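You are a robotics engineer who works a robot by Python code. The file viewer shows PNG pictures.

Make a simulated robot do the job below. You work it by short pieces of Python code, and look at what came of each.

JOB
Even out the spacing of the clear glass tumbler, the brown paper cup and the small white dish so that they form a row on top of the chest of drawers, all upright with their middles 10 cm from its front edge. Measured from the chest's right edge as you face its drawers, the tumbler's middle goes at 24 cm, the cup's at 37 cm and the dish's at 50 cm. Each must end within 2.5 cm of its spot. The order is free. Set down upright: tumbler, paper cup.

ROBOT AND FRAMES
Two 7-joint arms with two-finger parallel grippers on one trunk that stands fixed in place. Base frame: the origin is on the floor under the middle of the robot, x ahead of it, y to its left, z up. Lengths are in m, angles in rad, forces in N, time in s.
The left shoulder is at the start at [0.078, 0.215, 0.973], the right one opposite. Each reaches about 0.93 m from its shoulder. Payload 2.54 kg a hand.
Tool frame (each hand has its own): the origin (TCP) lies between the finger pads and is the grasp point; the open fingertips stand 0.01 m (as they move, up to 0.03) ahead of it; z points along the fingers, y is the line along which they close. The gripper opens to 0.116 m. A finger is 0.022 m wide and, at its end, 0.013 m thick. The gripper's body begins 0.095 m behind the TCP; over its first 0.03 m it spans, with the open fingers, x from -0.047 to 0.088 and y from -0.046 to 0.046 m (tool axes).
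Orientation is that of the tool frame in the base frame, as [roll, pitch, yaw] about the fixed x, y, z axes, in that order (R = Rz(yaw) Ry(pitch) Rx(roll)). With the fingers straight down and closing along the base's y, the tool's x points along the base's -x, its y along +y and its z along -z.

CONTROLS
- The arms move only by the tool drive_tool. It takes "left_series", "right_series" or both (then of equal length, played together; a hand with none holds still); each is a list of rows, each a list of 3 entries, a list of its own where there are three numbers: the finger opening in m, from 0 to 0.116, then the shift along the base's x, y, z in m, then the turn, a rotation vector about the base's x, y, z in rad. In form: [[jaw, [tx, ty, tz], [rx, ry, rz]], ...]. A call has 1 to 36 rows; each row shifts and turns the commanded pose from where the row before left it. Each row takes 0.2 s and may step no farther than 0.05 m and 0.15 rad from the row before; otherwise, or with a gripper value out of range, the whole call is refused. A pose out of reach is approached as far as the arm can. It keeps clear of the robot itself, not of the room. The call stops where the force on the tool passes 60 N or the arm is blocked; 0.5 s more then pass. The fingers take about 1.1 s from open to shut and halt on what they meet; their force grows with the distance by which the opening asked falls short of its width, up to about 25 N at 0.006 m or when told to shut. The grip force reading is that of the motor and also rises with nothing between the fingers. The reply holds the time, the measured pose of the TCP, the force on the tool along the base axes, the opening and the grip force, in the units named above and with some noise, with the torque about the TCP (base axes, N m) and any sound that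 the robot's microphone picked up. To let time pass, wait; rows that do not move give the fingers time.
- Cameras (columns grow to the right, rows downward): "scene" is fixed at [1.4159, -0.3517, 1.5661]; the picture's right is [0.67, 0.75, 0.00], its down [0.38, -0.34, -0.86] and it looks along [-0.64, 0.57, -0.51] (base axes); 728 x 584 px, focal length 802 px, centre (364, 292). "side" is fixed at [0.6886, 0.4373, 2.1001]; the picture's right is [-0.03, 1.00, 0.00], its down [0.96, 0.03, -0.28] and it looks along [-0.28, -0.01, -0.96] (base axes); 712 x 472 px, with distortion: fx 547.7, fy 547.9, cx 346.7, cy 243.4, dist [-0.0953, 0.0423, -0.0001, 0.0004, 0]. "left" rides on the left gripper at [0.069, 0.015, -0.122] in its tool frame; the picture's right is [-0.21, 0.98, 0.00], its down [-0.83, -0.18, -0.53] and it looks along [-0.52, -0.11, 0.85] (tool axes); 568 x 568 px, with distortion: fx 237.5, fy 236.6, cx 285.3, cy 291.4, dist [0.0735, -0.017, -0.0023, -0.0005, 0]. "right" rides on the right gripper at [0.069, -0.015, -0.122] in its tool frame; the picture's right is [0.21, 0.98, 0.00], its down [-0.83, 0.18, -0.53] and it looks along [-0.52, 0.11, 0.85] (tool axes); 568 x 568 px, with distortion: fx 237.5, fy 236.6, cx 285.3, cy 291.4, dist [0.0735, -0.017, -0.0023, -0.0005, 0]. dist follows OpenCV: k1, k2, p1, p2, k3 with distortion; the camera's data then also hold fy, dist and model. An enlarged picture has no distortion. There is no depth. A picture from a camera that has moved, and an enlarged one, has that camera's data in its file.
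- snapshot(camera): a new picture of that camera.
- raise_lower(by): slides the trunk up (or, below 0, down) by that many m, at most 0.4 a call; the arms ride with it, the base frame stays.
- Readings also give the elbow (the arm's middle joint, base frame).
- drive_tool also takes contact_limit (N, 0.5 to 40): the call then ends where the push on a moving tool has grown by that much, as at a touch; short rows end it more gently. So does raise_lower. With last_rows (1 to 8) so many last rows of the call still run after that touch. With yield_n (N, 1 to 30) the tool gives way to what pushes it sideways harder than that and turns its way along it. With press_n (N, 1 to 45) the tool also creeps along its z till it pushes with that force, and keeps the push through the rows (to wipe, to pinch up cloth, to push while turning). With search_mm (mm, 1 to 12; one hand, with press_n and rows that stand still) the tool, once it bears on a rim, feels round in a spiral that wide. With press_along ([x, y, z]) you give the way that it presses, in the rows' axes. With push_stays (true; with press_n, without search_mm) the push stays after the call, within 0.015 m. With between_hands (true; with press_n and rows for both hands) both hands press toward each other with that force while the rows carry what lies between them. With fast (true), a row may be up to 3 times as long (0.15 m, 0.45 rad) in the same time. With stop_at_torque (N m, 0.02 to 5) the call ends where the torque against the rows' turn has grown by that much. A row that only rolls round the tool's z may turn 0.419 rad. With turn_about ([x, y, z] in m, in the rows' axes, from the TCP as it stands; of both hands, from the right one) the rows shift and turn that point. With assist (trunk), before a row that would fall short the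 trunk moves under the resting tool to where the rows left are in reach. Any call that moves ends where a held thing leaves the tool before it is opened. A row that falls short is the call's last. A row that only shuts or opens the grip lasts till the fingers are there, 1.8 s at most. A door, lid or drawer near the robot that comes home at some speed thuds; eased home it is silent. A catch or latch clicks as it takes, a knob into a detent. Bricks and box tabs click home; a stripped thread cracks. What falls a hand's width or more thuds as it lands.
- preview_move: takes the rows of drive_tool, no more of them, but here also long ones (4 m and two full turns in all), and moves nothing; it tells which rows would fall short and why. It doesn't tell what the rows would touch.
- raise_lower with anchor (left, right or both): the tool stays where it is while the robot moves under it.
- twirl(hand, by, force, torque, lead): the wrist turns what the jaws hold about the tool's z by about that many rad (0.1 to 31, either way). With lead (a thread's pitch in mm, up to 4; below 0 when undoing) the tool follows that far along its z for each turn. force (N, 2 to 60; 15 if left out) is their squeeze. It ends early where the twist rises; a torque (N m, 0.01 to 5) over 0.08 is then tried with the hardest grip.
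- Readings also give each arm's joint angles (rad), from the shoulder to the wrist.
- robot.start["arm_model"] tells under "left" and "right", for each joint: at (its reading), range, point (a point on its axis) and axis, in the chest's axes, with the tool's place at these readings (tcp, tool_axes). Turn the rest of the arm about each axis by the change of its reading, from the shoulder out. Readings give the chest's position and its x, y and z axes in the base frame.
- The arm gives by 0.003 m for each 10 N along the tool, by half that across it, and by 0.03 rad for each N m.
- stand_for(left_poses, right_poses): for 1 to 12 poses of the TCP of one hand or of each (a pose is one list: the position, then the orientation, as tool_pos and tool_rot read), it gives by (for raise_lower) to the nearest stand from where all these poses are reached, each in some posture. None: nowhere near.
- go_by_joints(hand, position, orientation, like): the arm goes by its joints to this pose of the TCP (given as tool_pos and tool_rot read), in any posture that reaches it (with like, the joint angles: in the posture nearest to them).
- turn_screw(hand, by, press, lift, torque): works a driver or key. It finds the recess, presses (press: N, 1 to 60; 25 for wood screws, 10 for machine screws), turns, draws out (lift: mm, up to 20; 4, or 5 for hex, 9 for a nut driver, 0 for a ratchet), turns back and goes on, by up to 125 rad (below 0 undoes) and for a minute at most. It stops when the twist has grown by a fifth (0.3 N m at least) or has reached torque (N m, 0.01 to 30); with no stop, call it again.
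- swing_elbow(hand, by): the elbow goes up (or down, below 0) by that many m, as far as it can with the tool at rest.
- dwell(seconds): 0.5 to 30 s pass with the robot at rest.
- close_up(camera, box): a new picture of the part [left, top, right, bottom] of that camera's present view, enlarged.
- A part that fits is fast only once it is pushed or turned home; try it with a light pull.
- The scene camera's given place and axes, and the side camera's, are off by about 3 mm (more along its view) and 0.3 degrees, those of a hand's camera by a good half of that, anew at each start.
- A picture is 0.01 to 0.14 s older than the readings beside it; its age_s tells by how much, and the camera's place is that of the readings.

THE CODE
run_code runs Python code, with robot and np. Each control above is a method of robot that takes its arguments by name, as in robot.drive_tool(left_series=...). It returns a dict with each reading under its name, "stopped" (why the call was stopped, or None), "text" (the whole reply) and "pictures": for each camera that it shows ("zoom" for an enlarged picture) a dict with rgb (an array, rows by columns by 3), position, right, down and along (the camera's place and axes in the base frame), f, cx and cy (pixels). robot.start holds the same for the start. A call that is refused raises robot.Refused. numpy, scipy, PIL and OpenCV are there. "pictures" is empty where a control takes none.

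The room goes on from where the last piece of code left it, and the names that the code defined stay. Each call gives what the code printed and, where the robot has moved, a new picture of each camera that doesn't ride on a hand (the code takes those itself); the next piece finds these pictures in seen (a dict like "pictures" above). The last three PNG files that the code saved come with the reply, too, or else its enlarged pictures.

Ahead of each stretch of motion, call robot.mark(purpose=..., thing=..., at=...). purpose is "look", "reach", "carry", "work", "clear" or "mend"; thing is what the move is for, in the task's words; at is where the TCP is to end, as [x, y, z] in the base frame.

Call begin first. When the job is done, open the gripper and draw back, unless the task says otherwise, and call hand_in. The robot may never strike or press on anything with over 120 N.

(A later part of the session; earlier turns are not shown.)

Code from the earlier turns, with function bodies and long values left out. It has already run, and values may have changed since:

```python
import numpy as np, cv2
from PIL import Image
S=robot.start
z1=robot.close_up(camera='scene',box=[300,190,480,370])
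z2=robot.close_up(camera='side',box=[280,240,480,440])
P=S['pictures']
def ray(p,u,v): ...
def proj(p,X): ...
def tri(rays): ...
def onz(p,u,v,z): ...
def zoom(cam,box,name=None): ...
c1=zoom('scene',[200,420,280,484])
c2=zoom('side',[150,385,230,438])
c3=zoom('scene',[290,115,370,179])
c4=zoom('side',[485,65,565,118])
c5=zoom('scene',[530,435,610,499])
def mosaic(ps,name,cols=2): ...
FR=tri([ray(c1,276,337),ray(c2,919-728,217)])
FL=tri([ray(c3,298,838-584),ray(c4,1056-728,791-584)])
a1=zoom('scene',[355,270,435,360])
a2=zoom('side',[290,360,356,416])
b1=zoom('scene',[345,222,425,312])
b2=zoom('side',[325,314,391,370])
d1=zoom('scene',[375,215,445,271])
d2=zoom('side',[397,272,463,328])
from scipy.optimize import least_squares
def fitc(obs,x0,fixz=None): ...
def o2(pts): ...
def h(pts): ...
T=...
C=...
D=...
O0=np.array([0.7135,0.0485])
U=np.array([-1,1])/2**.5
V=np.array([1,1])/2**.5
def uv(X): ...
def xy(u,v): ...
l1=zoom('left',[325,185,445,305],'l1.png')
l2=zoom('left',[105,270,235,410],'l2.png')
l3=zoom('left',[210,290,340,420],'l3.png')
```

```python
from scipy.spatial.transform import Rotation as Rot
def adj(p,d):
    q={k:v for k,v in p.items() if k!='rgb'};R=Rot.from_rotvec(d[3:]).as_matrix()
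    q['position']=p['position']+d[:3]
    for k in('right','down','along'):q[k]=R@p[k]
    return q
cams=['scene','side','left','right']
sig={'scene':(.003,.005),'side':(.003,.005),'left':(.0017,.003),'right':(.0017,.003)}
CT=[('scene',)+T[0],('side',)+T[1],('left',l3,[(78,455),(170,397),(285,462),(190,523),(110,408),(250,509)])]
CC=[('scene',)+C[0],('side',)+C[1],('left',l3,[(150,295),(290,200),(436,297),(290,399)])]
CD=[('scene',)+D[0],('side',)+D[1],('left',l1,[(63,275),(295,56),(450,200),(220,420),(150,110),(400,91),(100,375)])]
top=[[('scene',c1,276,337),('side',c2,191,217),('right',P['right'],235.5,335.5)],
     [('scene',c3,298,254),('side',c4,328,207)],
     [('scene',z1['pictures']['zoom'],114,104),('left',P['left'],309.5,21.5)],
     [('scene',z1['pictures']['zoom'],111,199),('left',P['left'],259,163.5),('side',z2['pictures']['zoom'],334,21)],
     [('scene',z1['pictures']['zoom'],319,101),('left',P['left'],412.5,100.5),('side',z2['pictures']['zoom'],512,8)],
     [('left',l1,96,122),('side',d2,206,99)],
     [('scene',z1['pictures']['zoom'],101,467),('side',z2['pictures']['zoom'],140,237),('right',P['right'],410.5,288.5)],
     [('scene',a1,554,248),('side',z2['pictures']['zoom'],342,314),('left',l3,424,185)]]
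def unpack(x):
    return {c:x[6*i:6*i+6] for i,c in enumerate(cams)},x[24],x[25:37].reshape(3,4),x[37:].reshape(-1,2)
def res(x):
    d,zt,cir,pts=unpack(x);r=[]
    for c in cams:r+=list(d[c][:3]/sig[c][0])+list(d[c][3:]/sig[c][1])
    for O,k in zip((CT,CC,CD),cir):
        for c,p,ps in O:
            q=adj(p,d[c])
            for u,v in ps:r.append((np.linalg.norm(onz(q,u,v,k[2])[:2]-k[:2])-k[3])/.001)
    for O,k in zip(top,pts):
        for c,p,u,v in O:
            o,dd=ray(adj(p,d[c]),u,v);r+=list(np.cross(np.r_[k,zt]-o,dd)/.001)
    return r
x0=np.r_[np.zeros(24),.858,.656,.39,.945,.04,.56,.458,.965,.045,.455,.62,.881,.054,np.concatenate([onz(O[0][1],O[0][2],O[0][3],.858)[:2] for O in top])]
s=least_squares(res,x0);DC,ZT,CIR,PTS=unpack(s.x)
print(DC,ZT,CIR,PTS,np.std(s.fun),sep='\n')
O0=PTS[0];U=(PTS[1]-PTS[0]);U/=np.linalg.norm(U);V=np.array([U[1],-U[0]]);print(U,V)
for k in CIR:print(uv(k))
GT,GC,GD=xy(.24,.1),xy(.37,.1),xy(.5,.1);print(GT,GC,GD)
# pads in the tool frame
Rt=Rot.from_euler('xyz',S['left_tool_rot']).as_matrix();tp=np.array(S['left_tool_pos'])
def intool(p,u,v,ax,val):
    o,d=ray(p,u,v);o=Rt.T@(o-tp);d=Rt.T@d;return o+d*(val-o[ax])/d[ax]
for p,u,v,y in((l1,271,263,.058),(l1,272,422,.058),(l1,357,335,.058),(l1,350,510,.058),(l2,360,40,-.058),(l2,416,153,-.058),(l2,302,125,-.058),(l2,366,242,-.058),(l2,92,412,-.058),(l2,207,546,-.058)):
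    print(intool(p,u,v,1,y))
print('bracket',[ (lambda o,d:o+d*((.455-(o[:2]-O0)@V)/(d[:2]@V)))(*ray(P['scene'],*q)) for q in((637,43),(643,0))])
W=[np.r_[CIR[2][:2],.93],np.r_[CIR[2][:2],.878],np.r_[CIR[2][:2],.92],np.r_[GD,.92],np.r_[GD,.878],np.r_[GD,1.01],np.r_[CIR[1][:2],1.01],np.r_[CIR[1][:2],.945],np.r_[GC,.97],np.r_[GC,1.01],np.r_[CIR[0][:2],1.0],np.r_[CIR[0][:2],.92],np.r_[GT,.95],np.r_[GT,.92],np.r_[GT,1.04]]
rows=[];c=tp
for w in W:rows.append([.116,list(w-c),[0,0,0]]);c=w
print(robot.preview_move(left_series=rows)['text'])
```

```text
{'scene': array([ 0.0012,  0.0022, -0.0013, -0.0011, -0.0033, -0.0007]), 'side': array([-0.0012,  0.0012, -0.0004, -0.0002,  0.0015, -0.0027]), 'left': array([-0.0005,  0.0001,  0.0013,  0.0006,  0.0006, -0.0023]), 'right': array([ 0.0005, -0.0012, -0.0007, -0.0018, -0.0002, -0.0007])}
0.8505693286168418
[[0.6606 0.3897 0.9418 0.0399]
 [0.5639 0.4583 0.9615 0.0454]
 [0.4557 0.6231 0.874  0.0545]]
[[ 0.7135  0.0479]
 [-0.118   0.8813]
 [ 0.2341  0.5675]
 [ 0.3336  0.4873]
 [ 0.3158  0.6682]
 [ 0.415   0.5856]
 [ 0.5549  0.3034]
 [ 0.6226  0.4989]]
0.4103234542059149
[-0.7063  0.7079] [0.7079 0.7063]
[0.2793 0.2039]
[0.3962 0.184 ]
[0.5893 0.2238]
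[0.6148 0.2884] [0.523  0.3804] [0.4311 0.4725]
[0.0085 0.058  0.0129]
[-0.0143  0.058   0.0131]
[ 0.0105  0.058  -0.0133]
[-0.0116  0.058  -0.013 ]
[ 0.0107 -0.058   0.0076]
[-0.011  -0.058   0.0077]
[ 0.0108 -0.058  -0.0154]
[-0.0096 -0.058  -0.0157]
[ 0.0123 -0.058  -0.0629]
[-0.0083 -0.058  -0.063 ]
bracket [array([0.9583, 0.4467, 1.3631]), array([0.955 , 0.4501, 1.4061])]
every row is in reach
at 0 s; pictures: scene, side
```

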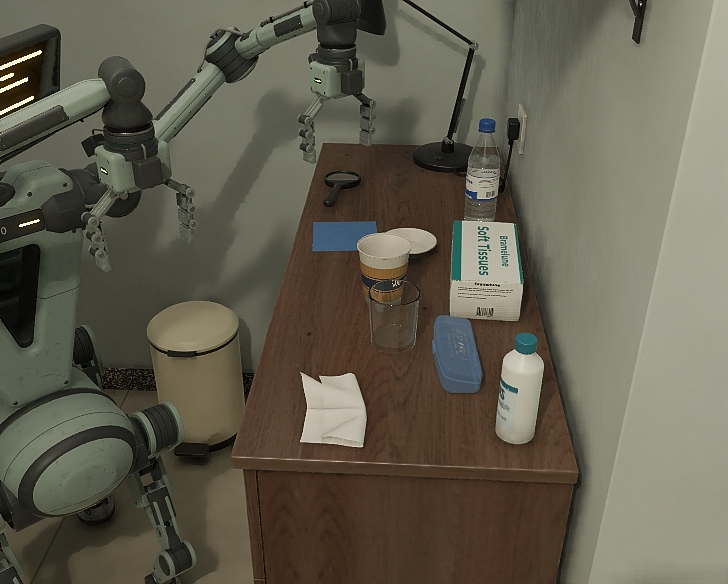

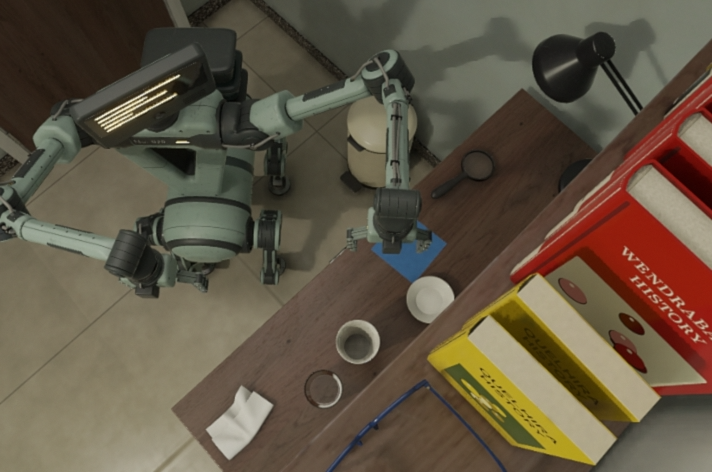

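```python
cmd=np.array(S['left_tool_pos'],float)
def path(pts,speed=.16,blend=.03):
    # polyline with rounded corners, eased in and out; gives the steps
    pts=[np.array(p,float) for p in pts];dense=[pts[0]]
    for i in range(1,len(pts)-1):
        a,b,c=pts[i-1:i+2];la,lc=np.linalg.norm(a-b),np.linalg.norm(c-b)
        ra=min(blend,la*(.9 if i==1 else .5));rc=min(blend,lc*(.9 if i==len(pts)-2 else .5))
        p0=b+(a-b)/la*ra;p2=b+(c-b)/lc*rc
        dense+=[(1-t)**2*p0+2*t*(1-t)*b+t*t*p2 for t in np.linspace(0,1,15)]
    dense=np.array(dense+[pts[-1]]);s=np.r_[0,np.cumsum(np.linalg.norm(np.diff(dense,axis=0),axis=1))]
    n=int(np.ceil(s[-1]/(speed*.2)))+2
    w=np.minimum(1,np.minimum(np.arange(n)+.7,np.arange(n)[::-1]+.7)/2.2);t=np.r_[0,np.cumsum(w)]/w.sum()*s[-1]
    return np.diff(np.stack([np.interp(t,s,dense[:,k]) for k in range(3)],1),axis=0)
def show(r):
    print({k:r[k] for k in('time','stopped','left_tool_pos','left_tool_rot','left_force','left_wrist_torque','left_opening','left_finger_force','left_elbow','right_tool_pos') if k in r})
    print([l for l in r['text'].split('\n') if not l.startswith(('left_','right_','time','chest','trunk'))])
def go(pts,jaw,speed=.16,blend=.03,pre=(),post=(),**kw):
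    global cmd,last
    st=path([cmd]+list(pts),speed,blend)
    js=[jaw]*len(st) if np.isscalar(jaw) else np.interp(np.linspace(0,1,len(st)),np.linspace(0,1,len(jaw)),jaw)
    Z=[0,0,0]
    rows=[[float(j),Z,Z] for j in pre]+[[float(j),[float(v) for v in d],Z] for j,d in zip(js,st)]+[[float(j),Z,Z] for j in post]
    r=robot.drive_tool(left_series=rows,**kw);last=r
    cmd=np.array(pts[-1],float) if not r['stopped'] else np.array(r['left_tool_pos'],float)
    show(r);return r
robot.mark(purpose='reach',thing='small white dish',at=[0.455,0.622,0.872])
r=go([[0.455,0.622,0.965],[0.455,0.622,0.915]],.116,blend=.05)
L1=robot.snapshot(camera='left')['pictures']['left']
Image.fromarray(L1['rgb']).resize((1136,1136),Image.LANCZOS).save('L1.png')
print({a:b for a,b in L1.items() if a!='rgb'})
```

```text
{'time': 2.3, 'stopped': None, 'left_tool_pos': [0.4549, 0.6204, 0.9141], 'left_tool_rot': [-3.141, 0.0, -3.141], 'left_force': [0.3, -0.8, -0.6], 'left_wrist_torque': [0.02, -0.02, 0.0], 'left_opening': 0.1159, 'left_finger_force': 0.1, 'left_elbow': [0.1294, 0.5234, 1.1286], 'right_tool_pos': [0.4725, 0.0883, 1.0493]}
["left joints allow a turn about the tool's z of: [2.793, -3.665]"]
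{'position': array([0.3861, 0.6354, 1.0357]), 'right': array([ 0.2162,  0.9763, -0.0011]), 'down': array([ 0.8253, -0.1821,  0.5345]), 'along': array([ 0.5217, -0.1164, -0.8452]), 'f': 237.5, 'cx': 285.3, 'cy': 291.4, 'fy': 236.6, 'dist': array([ 0.0735, -0.017 , -0.0023, -0.0005,  0.    ]), 'model': 'radial', 'age_s': 0.068}
at 2 s; pictures: scene, side, L1.png
```

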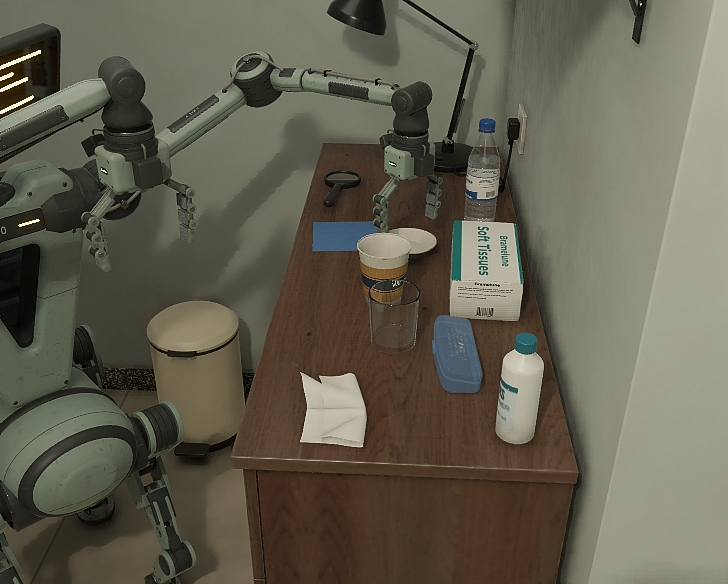

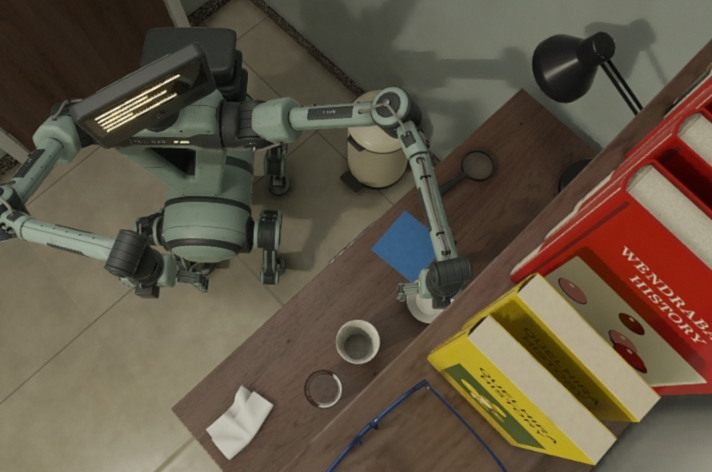

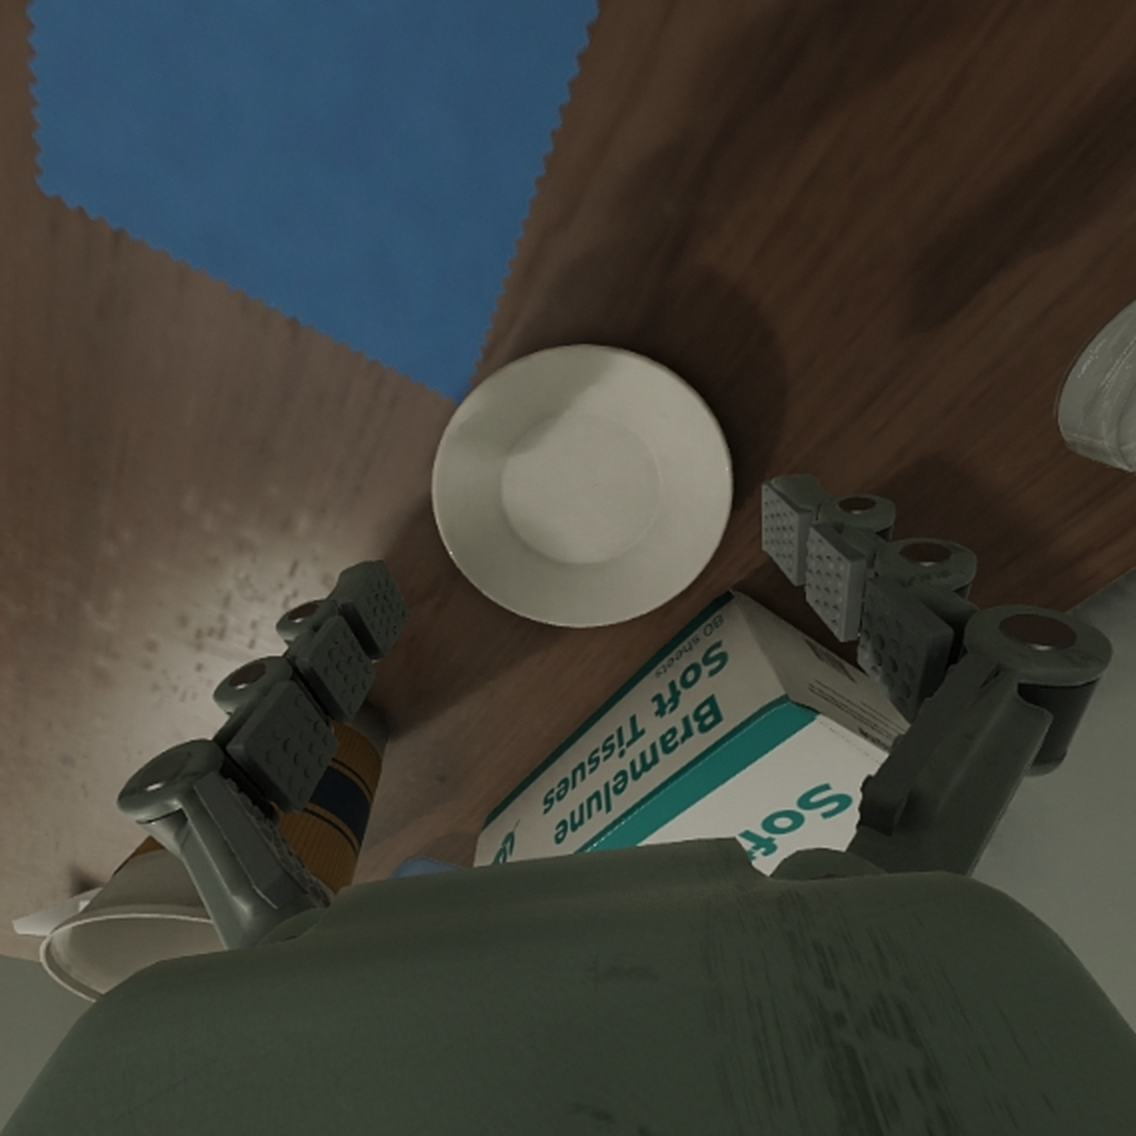

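```python
l4=zoom('left',[200,155,385,330],'l4.png')
g=cv2.cvtColor(l4['rgb'],cv2.COLOR_RGB2HSV)
rgb=l4['rgb'].astype(int)
m=((rgb[...,1]>70)&(rgb[...,0]>65)&(rgb[...,0]-rgb[...,1]<12)).astype(np.uint8)
m=cv2.morphologyEx(m,cv2.MORPH_OPEN,np.ones((5,5)))
cs=max(cv2.findContours(m,cv2.RETR_EXTERNAL,cv2.CHAIN_APPROX_NONE)[0],key=cv2.contourArea)[:,0][::60]
print(fitc([(l4,[tuple(q) for q in cs]),CD[2][1:]],CIR[2]))
print(fitc([(L1,h([(432,485),(585,345),(733,485),(582,628)])),CD[2][1:]],CIR[2]))
print('cloth',tri([ray(L1,18,94.5),ray(P['left'],259,163.5)]))
print('cloth',tri([ray(L1,229,204),ray(l1,96,122)]))
for z in (.85,.855):print('box corner',onz(L1,366,295,z),onz(L1,240,415,z),onz(P['left'],318,347,z))
print('box corner',tri([ray(L1,240,415),ray(l3,470,268)]))
```

```text
(array([0.4573, 0.6237, 0.8709, 0.0548]), 0.00024)
(array([0.457 , 0.6236, 0.8714, 0.0548]), 0.00031)
cloth (array([0.3355, 0.4871, 0.8482]), [0.0003, 0.0003])
cloth (array([0.4159, 0.586 , 0.8502]), [0.0007, 0.0007])
box corner [0.5208 0.682  0.85  ] [0.6808 0.5076 0.85  ] [0.667  0.5138 0.85  ]
box corner [0.5172 0.6807 0.855 ] [0.6728 0.511  0.855 ] [0.6618 0.5139 0.855 ]
box corner (array([0.6703, 0.512 , 0.8564]), [0.0002, 0.0002])
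at 2 s; pictures: l4.png
```

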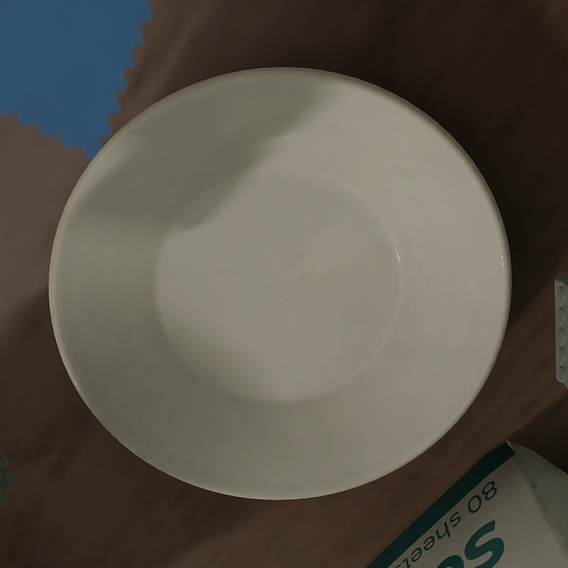

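```python
cmd=np.array(last['left_tool_pos'],float)
robot.mark(purpose='reach',thing='small white dish',at=[0.457,0.6247,0.870])
r=go([[0.4568,0.6247,0.897],[0.4568,0.6247,0.870]],.116,speed=.05,blend=.008,contact_limit=4)
if not r['stopped']:
    r=robot.drive_tool(left_series=[[.102,[0,0,0],[0,0,0]]]);last=r;show(r)
L2=robot.snapshot(camera='left')['pictures']['left']
Image.fromarray(L2['rgb']).resize((1136,1136),Image.LANCZOS).save('L2.png')
```

```text
{'time': 4.7, 'stopped': None, 'left_tool_pos': [0.4567, 0.626, 0.8709], 'left_tool_rot': [-3.141, 0.0, -3.141], 'left_force': [-0.1, 0.0, 0.4], 'left_wrist_torque': [0.02, 0.03, -0.01], 'left_opening': 0.1159, 'left_finger_force': 0.1, 'left_elbow': [0.1301, 0.5317, 1.1161], 'right_tool_pos': [0.4725, 0.0884, 1.0492]}
["left joints allow a turn about the tool's z of: [2.793, -3.665]"]
{'time': 5.7, 'stopped': None, 'left_tool_pos': [0.4578, 0.627, 0.8713], 'left_tool_rot': [-3.14, 0.0, -3.141], 'left_force': [1.0, 0.5, -0.3], 'left_wrist_torque': [0.05, -0.02, 0.01], 'left_opening': 0.1053, 'left_finger_force': 13.0, 'left_elbow': [0.1301, 0.5317, 1.1161], 'right_tool_pos': [0.4725, 0.0884, 1.0492]}
["left joints allow a turn about the tool's z of: [2.793, -3.665]"]
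at 6 s; pictures: scene, side, L2.png
```

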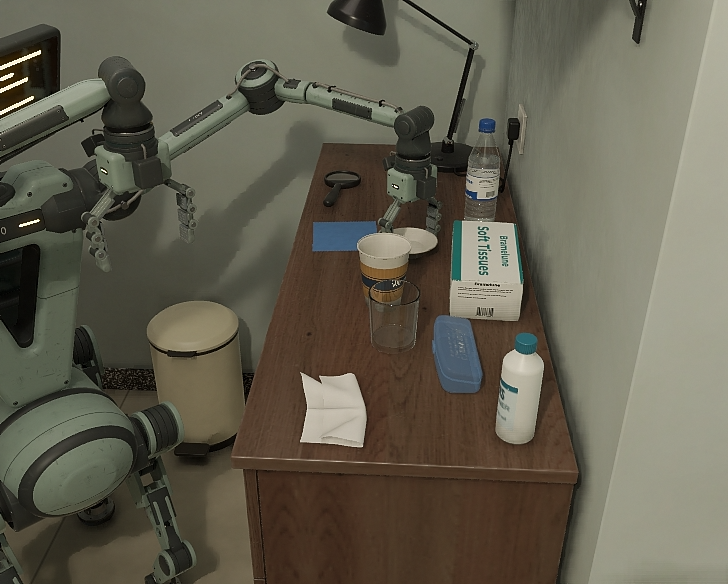

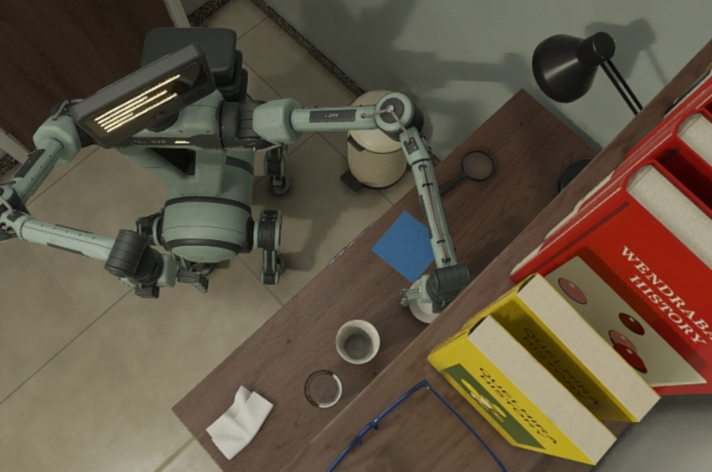

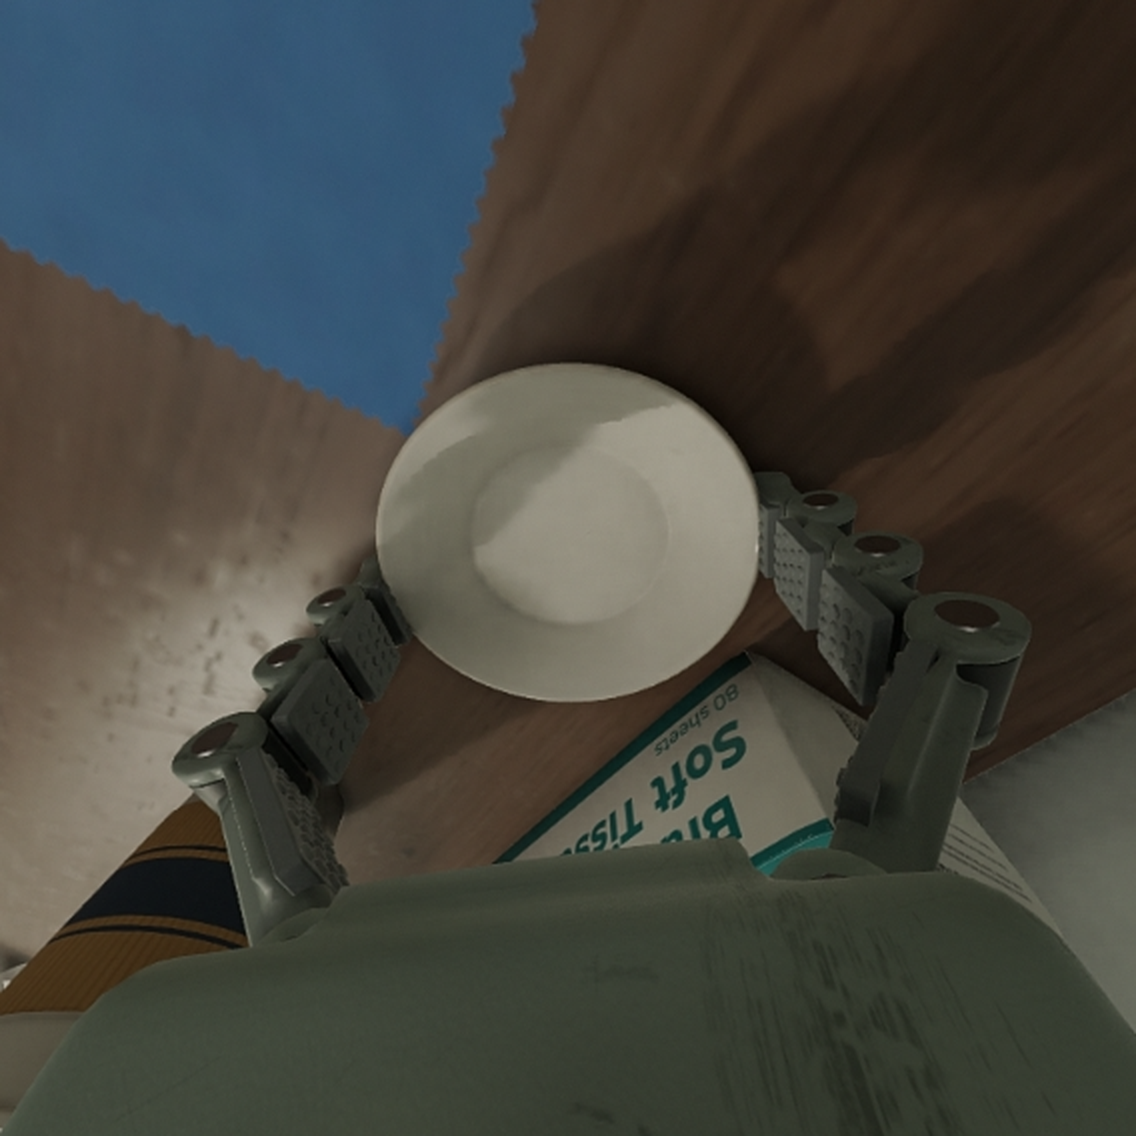

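```python
cmd=np.array([0.457,0.6262,0.8705])
robot.mark(purpose='carry',thing='small white dish',at=[float(GD[0]),float(GD[1]),0.870])
r=go([cmd+[0,0,.04],np.r_[GD,.91],np.r_[GD,.8698]],.102,speed=.10,blend=.025)
L3=robot.snapshot(camera='left')['pictures']['left']
Image.fromarray(L3['rgb']).resize((1136,1136),Image.LANCZOS).save('L3.png')
```

```text
{'time': 8.7, 'stopped': None, 'left_tool_pos': [0.4317, 0.4723, 0.8702], 'left_tool_rot': [-3.14, 0.0, -3.141], 'left_force': [-0.3, -0.8, 1.0], 'left_wrist_torque': [0.05, 0.04, -0.01], 'left_opening': 0.1053, 'left_finger_force': 11.7, 'left_elbow': [0.0983, 0.5229, 1.1364], 'right_tool_pos': [0.4724, 0.0882, 1.0494]}
["left joints allow a turn about the tool's z of: [3.316, -3.142]"]
at 9 s; pictures: scene, side, L3.png
```

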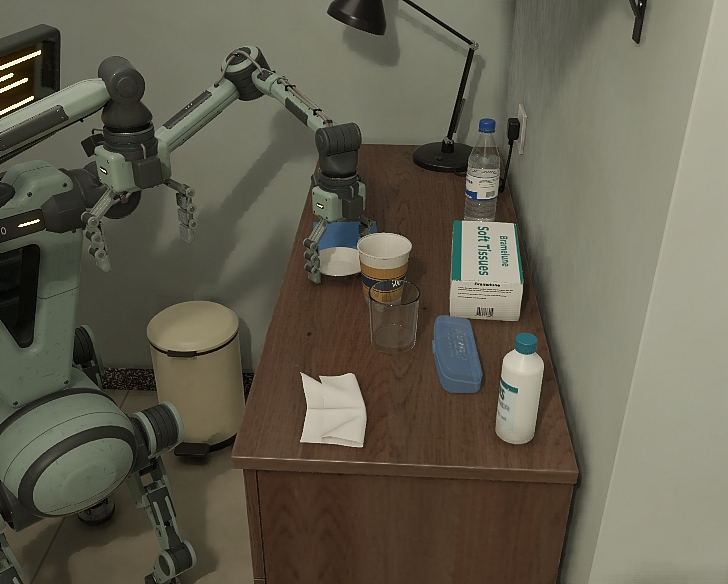

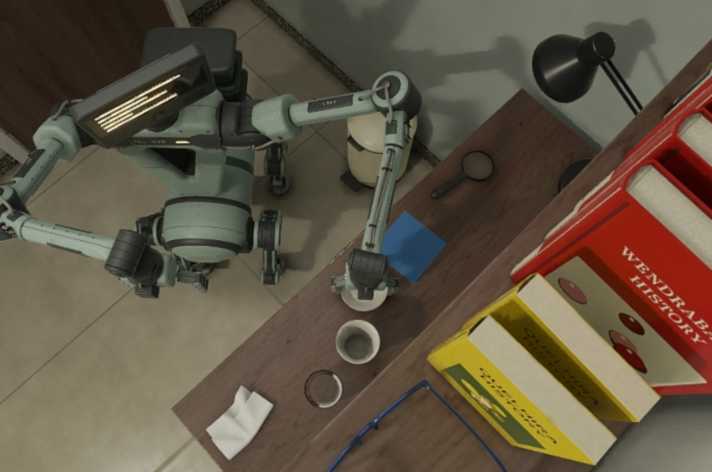

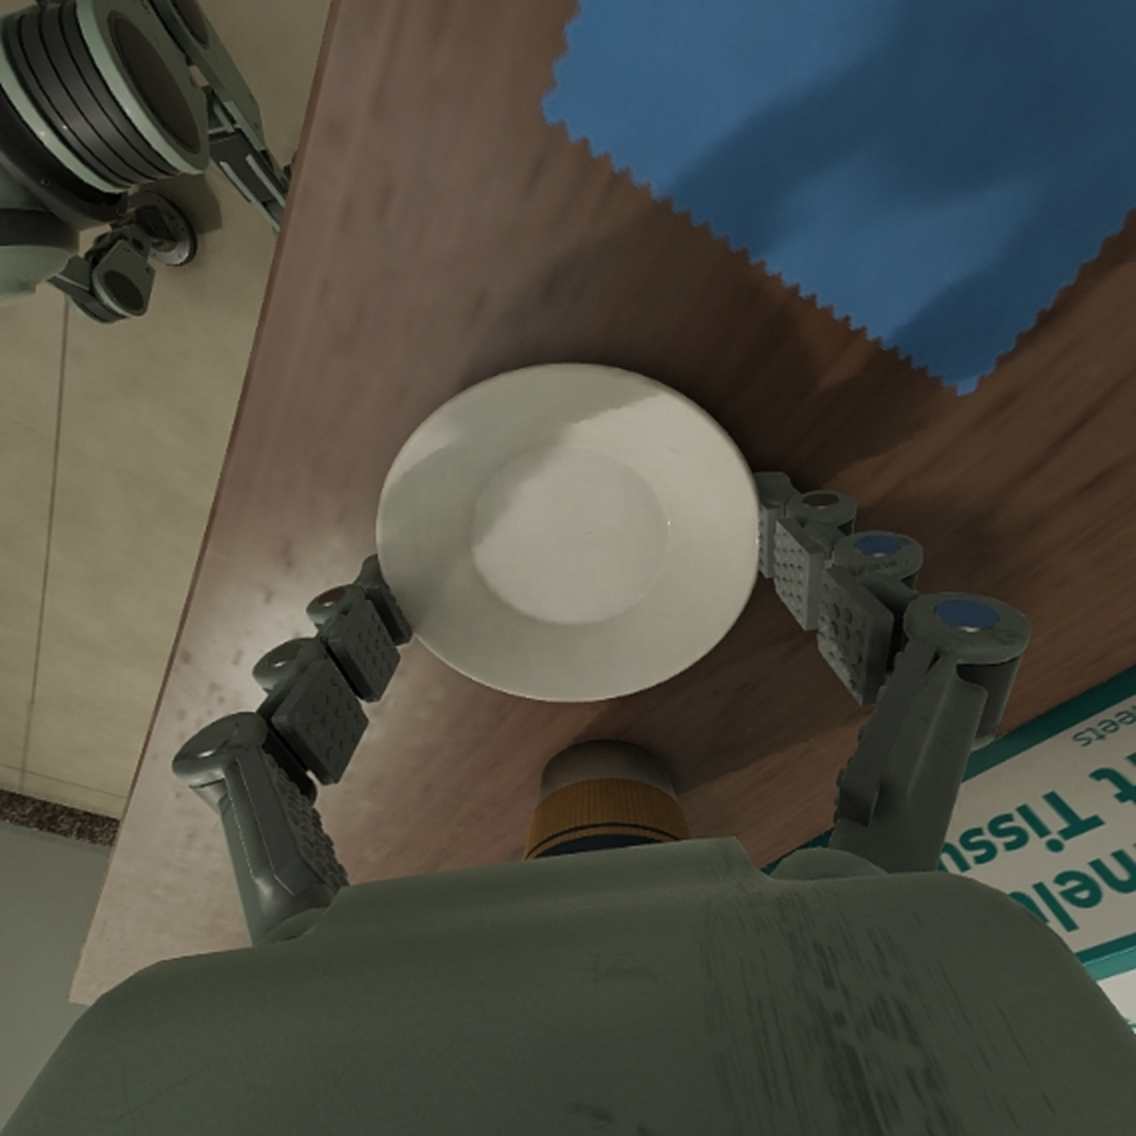

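```python
print('edge',[uv(onz(L3,u/2,v/2,.849)) for u,v in((332,0),(245,370),(172,650),(68,1000))])
robot.mark(purpose='clear',thing='small white dish',at=[float(GD[0]),float(GD[1]),0.870])
r=robot.drive_tool(left_series=[[.116,[0,0,0],[0,0,0]]]);show(r)
if r['left_opening']>.114:
    robot.mark(purpose='reach',thing='brown paper cup',at=[0.565,0.459,0.95])
    r=go([np.r_[GD,1.005],[0.565,0.459,1.015],[0.565,0.459,0.99]],.116,speed=.14,blend=.07)
L4=robot.snapshot(camera='left')['pictures']['left']
Image.fromarray(L4['rgb']).resize((1136,1136),Image.LANCZOS).save('L4.png')
```

```text
edge [array([ 0.5692, -0.0004]), array([ 0.4915, -0.0006]), array([0.3744, 0.0002]), array([-0.0066,  0.002 ])]
{'time': 9.5, 'stopped': None, 'left_tool_pos': [0.4325, 0.4731, 0.87], 'left_tool_rot': [-3.14, 0.0, -3.141], 'left_force': [-1.3, -0.5, -0.2], 'left_wrist_torque': [-0.02, -0.01, 0.02], 'left_opening': 0.1161, 'left_finger_force': 0.1, 'left_elbow': [0.0983, 0.5229, 1.1364], 'right_tool_pos': [0.4726, 0.0883, 1.0492]}
["left joints allow a turn about the tool's z of: [3.316, -3.142]"]
{'time': 12.4, 'stopped': None, 'left_tool_pos': [0.5665, 0.4581, 0.9897], 'left_tool_rot': [-3.14, 0.0, -3.141], 'left_force': [-0.3, 0.0, -0.4], 'left_wrist_torque': [0.01, 0.02, 0.0], 'left_opening': 0.1161, 'left_finger_force': 0.1, 'left_elbow': [0.2267, 0.4528, 1.1836], 'right_tool_pos': [0.4725, 0.0882, 1.0493]}
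["left joints allow a turn about the tool's z of: [3.142, -3.142]"]
at 12 s; pictures: scene, side, L4.png
```

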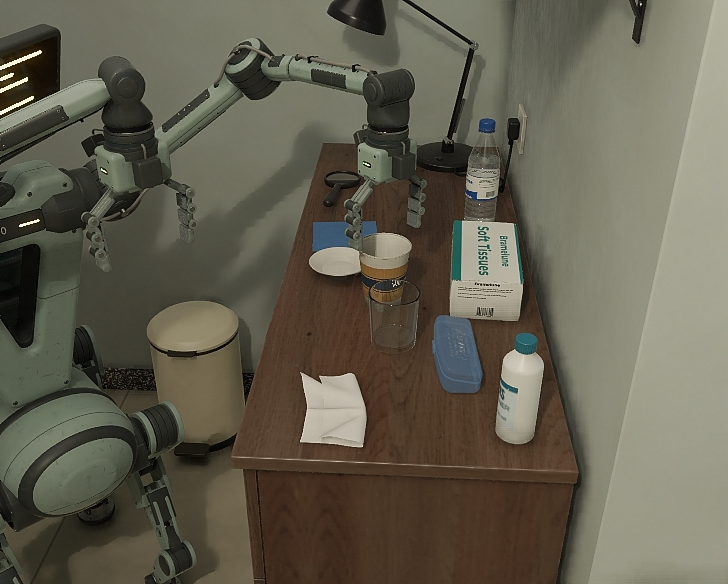

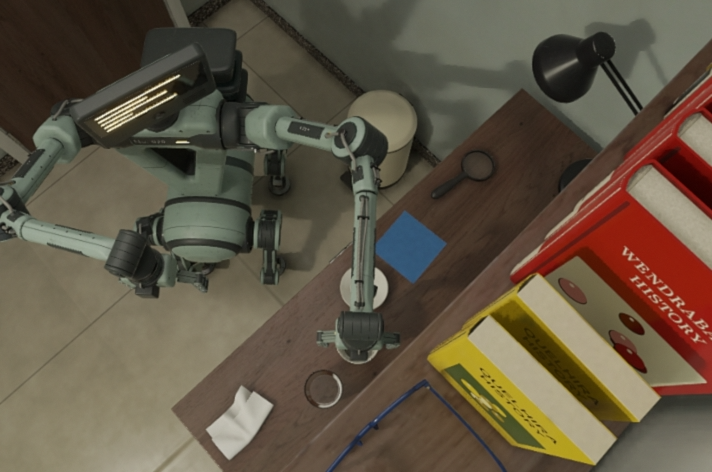

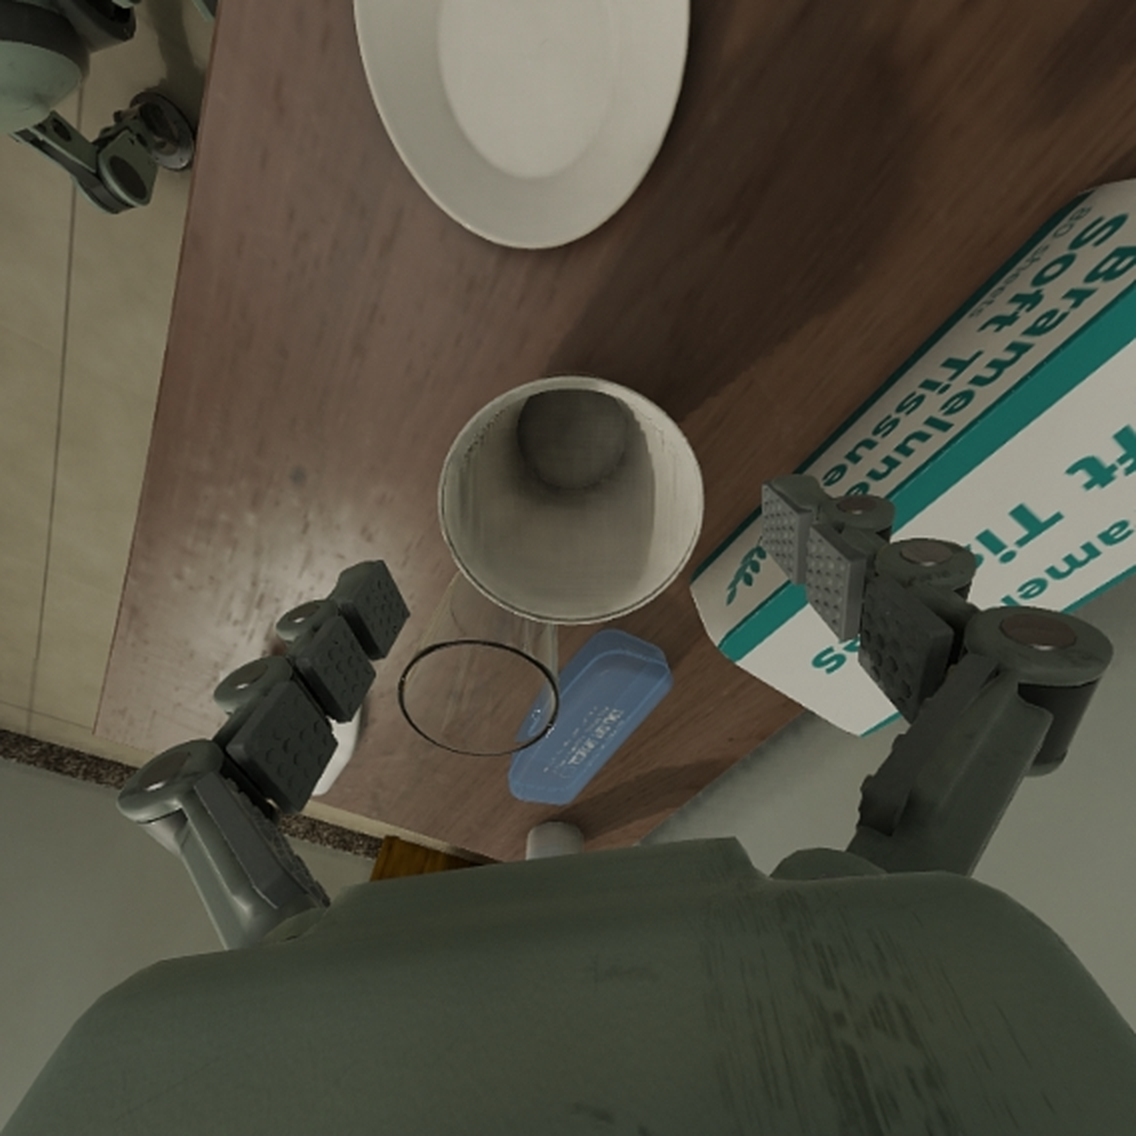

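```python
print('cup',fitc([(L4,h([(438,500),(572,375),(704,500),(572,625)])),CC[2][1:]],CIR[1]))
print('tumbler',fitc([(L4,h([(397,692),(472,640),(559,702),(485,757)])),CT[2][1:]],CIR[0]))
x,e=fitc([(L4,h([(354,5),(400,160),(530,249),(640,180),(690,5)]))],[.43,.47,.871,.054],.871);print('dish',x,e,uv(x))
print('corner',uv(onz(L4,46,367,.849)))
print('box top',[uv(tri([ray(L4,360,325),ray(l3,493,389)])[0]),tri([ray(L4,360,325),ray(l3,493,389)])])
```

```text
cup (array([0.5622, 0.4584, 0.9625, 0.0446]), 0.00069)
tumbler (array([0.6566, 0.3916, 0.9445, 0.0394]), 0.00062)
dish [0.4307 0.4699 0.871  0.0547] 0.00039 [0.4985 0.0978]
corner [0.0017 0.0017]
box top [array([0.3602, 0.2976]), (array([0.6698, 0.5131, 0.9207]), [0.0006, 0.0006])]
at 12 s; pictures: none, as the robot has not moved
```

```python
cmd=np.array([0.566,0.4585,0.99])
robot.mark(purpose='reach',thing='brown paper cup',at=[0.563,0.4594,0.962])
r=go([[0.563,0.4594,0.962]],[.116,.104],speed=.08,post=[.086])
L5=robot.snapshot(camera='left')['pictures']['left']
Image.fromarray(L5['rgb']).resize((1136,1136),Image.LANCZOS).save('L5.png')
zoom('scene',[325,190,445,310],'zs.png');
```

```text
{'time': 14.1, 'stopped': None, 'left_tool_pos': [0.5635, 0.4607, 0.9621], 'left_tool_rot': [-3.141, 0.0, -3.141], 'left_force': [-0.1, 0.4, 0.4], 'left_wrist_torque': [0.0, -0.02, -0.03], 'left_opening': 0.0863, 'left_finger_force': 2.8, 'left_elbow': [0.2244, 0.4629, 1.1756], 'right_tool_pos': [0.4725, 0.0883, 1.0492]}
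["left joints allow a turn about the tool's z of: [3.142, -3.142]"]
at 14 s; pictures: scene, side, L5.png, zs.png
```

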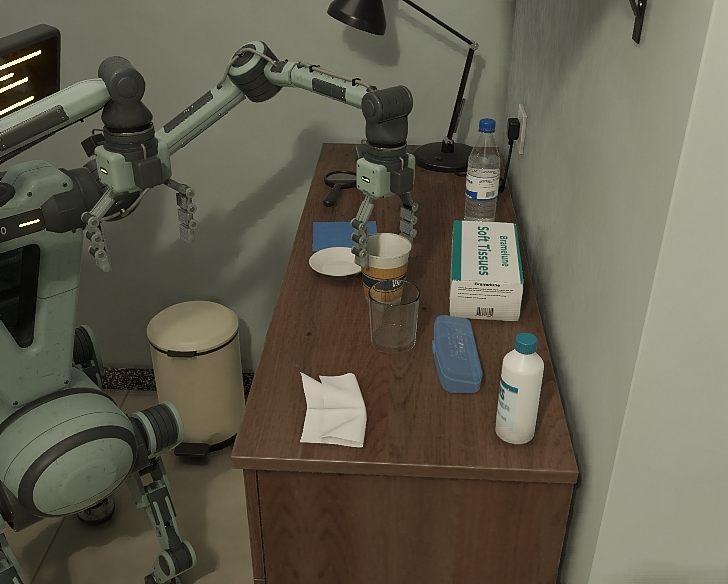

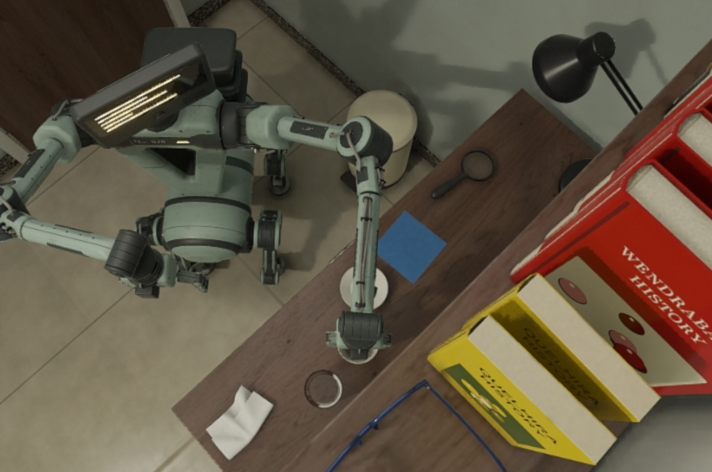

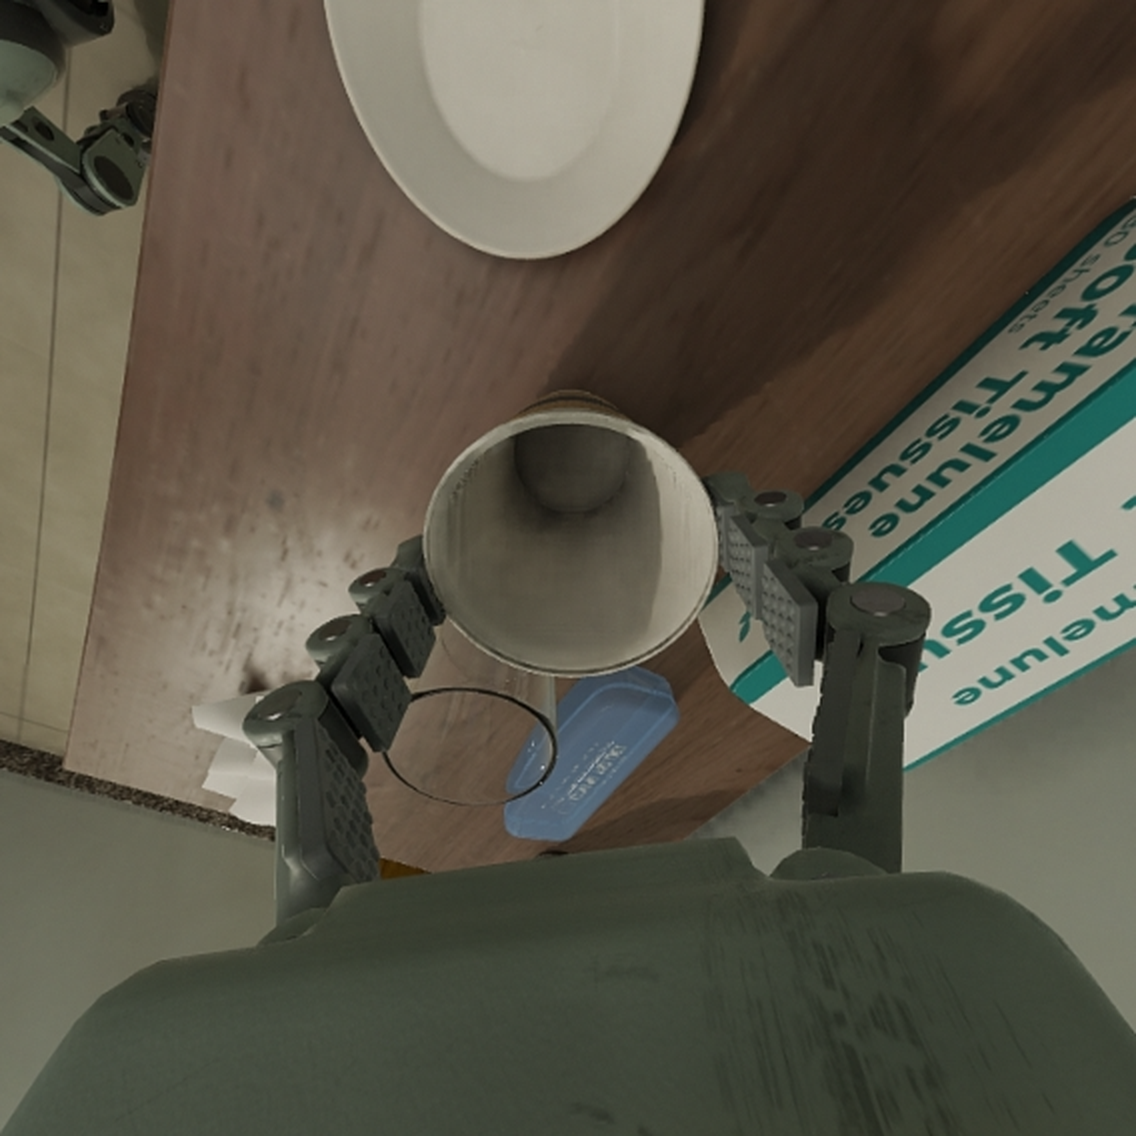

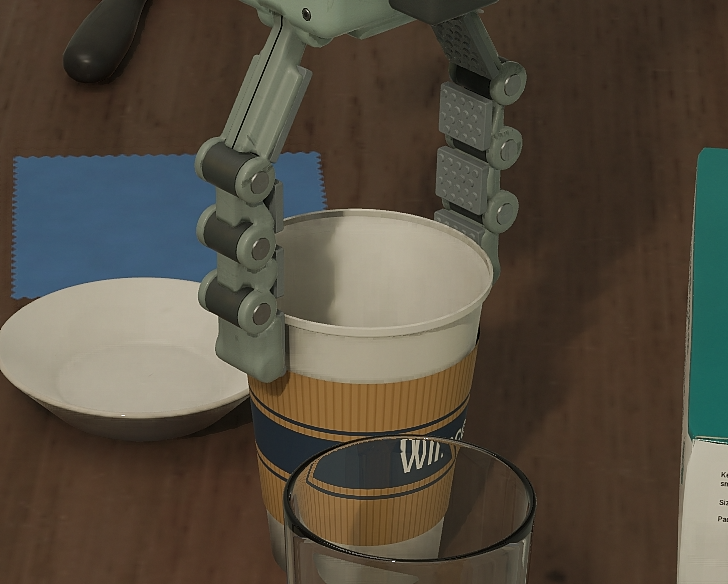

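```python
q1=zoom('left',[190,255,250,325]);q2=zoom('left',[330,225,390,295])
mosaic([q1,q2],'q.png')
b1n=zoom('scene',[345,222,425,312]);mosaic([b1,b1n],'q2.png')
for i in range(3):
    s_=robot.snapshot(camera='left');print({k:v for k,v in s_.items() if k in('time','left_opening','left_finger_force')})
```

```text
568 568
728 584
{}
{}
{}
at 14 s; pictures: q.png, q2.png
```

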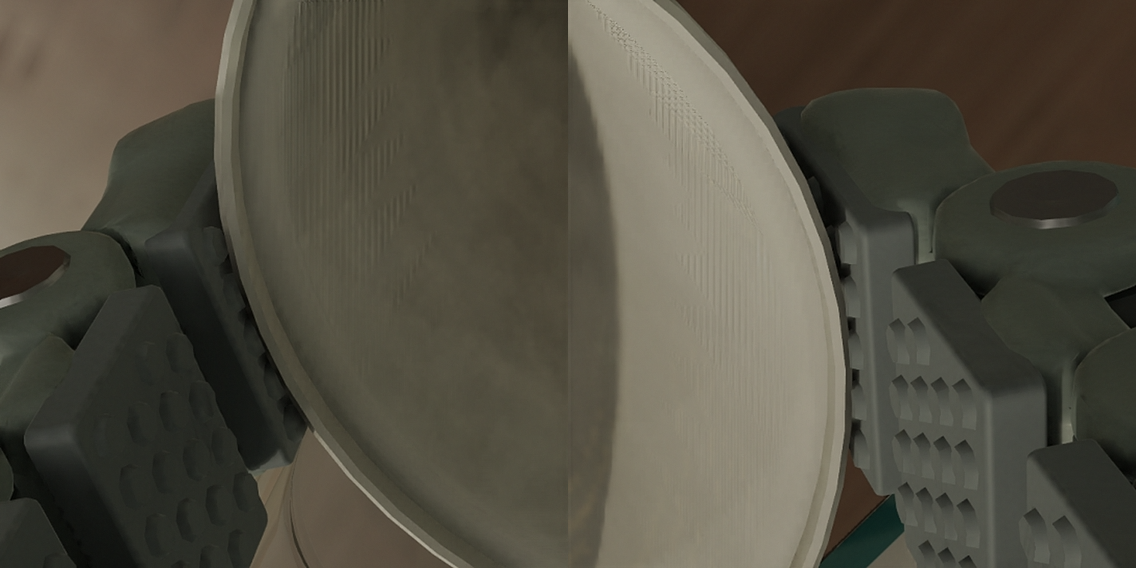

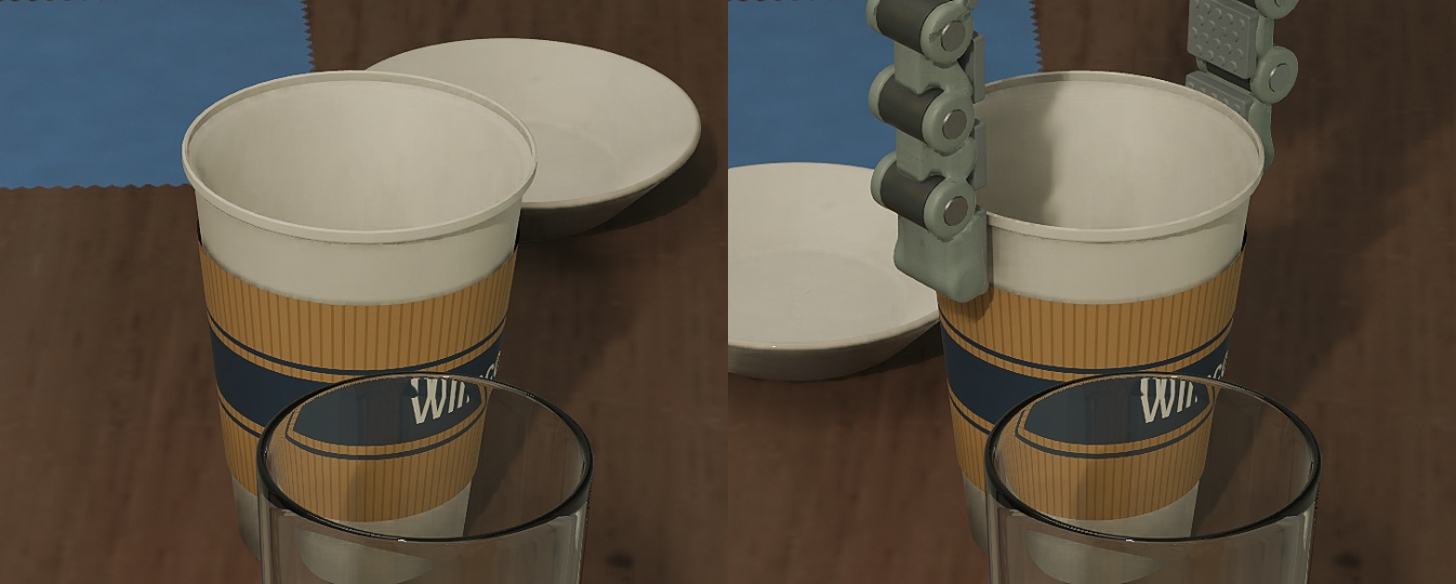

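```python
r=robot.dwell(seconds=0.5);show(r)
```

```text
{'time': 14.6, 'stopped': None, 'left_tool_pos': [0.5635, 0.4607, 0.9623], 'left_tool_rot': [-3.141, 0.0, -3.141], 'left_force': [1.0, 0.4, 1.4], 'left_wrist_torque': [-0.02, 0.02, 0.0], 'left_opening': 0.0855, 'left_finger_force': 1.6, 'left_elbow': [0.2244, 0.4629, 1.1756], 'right_tool_pos': [0.4725, 0.0883, 1.0492]}
[]
at 15 s; pictures: scene, side
```

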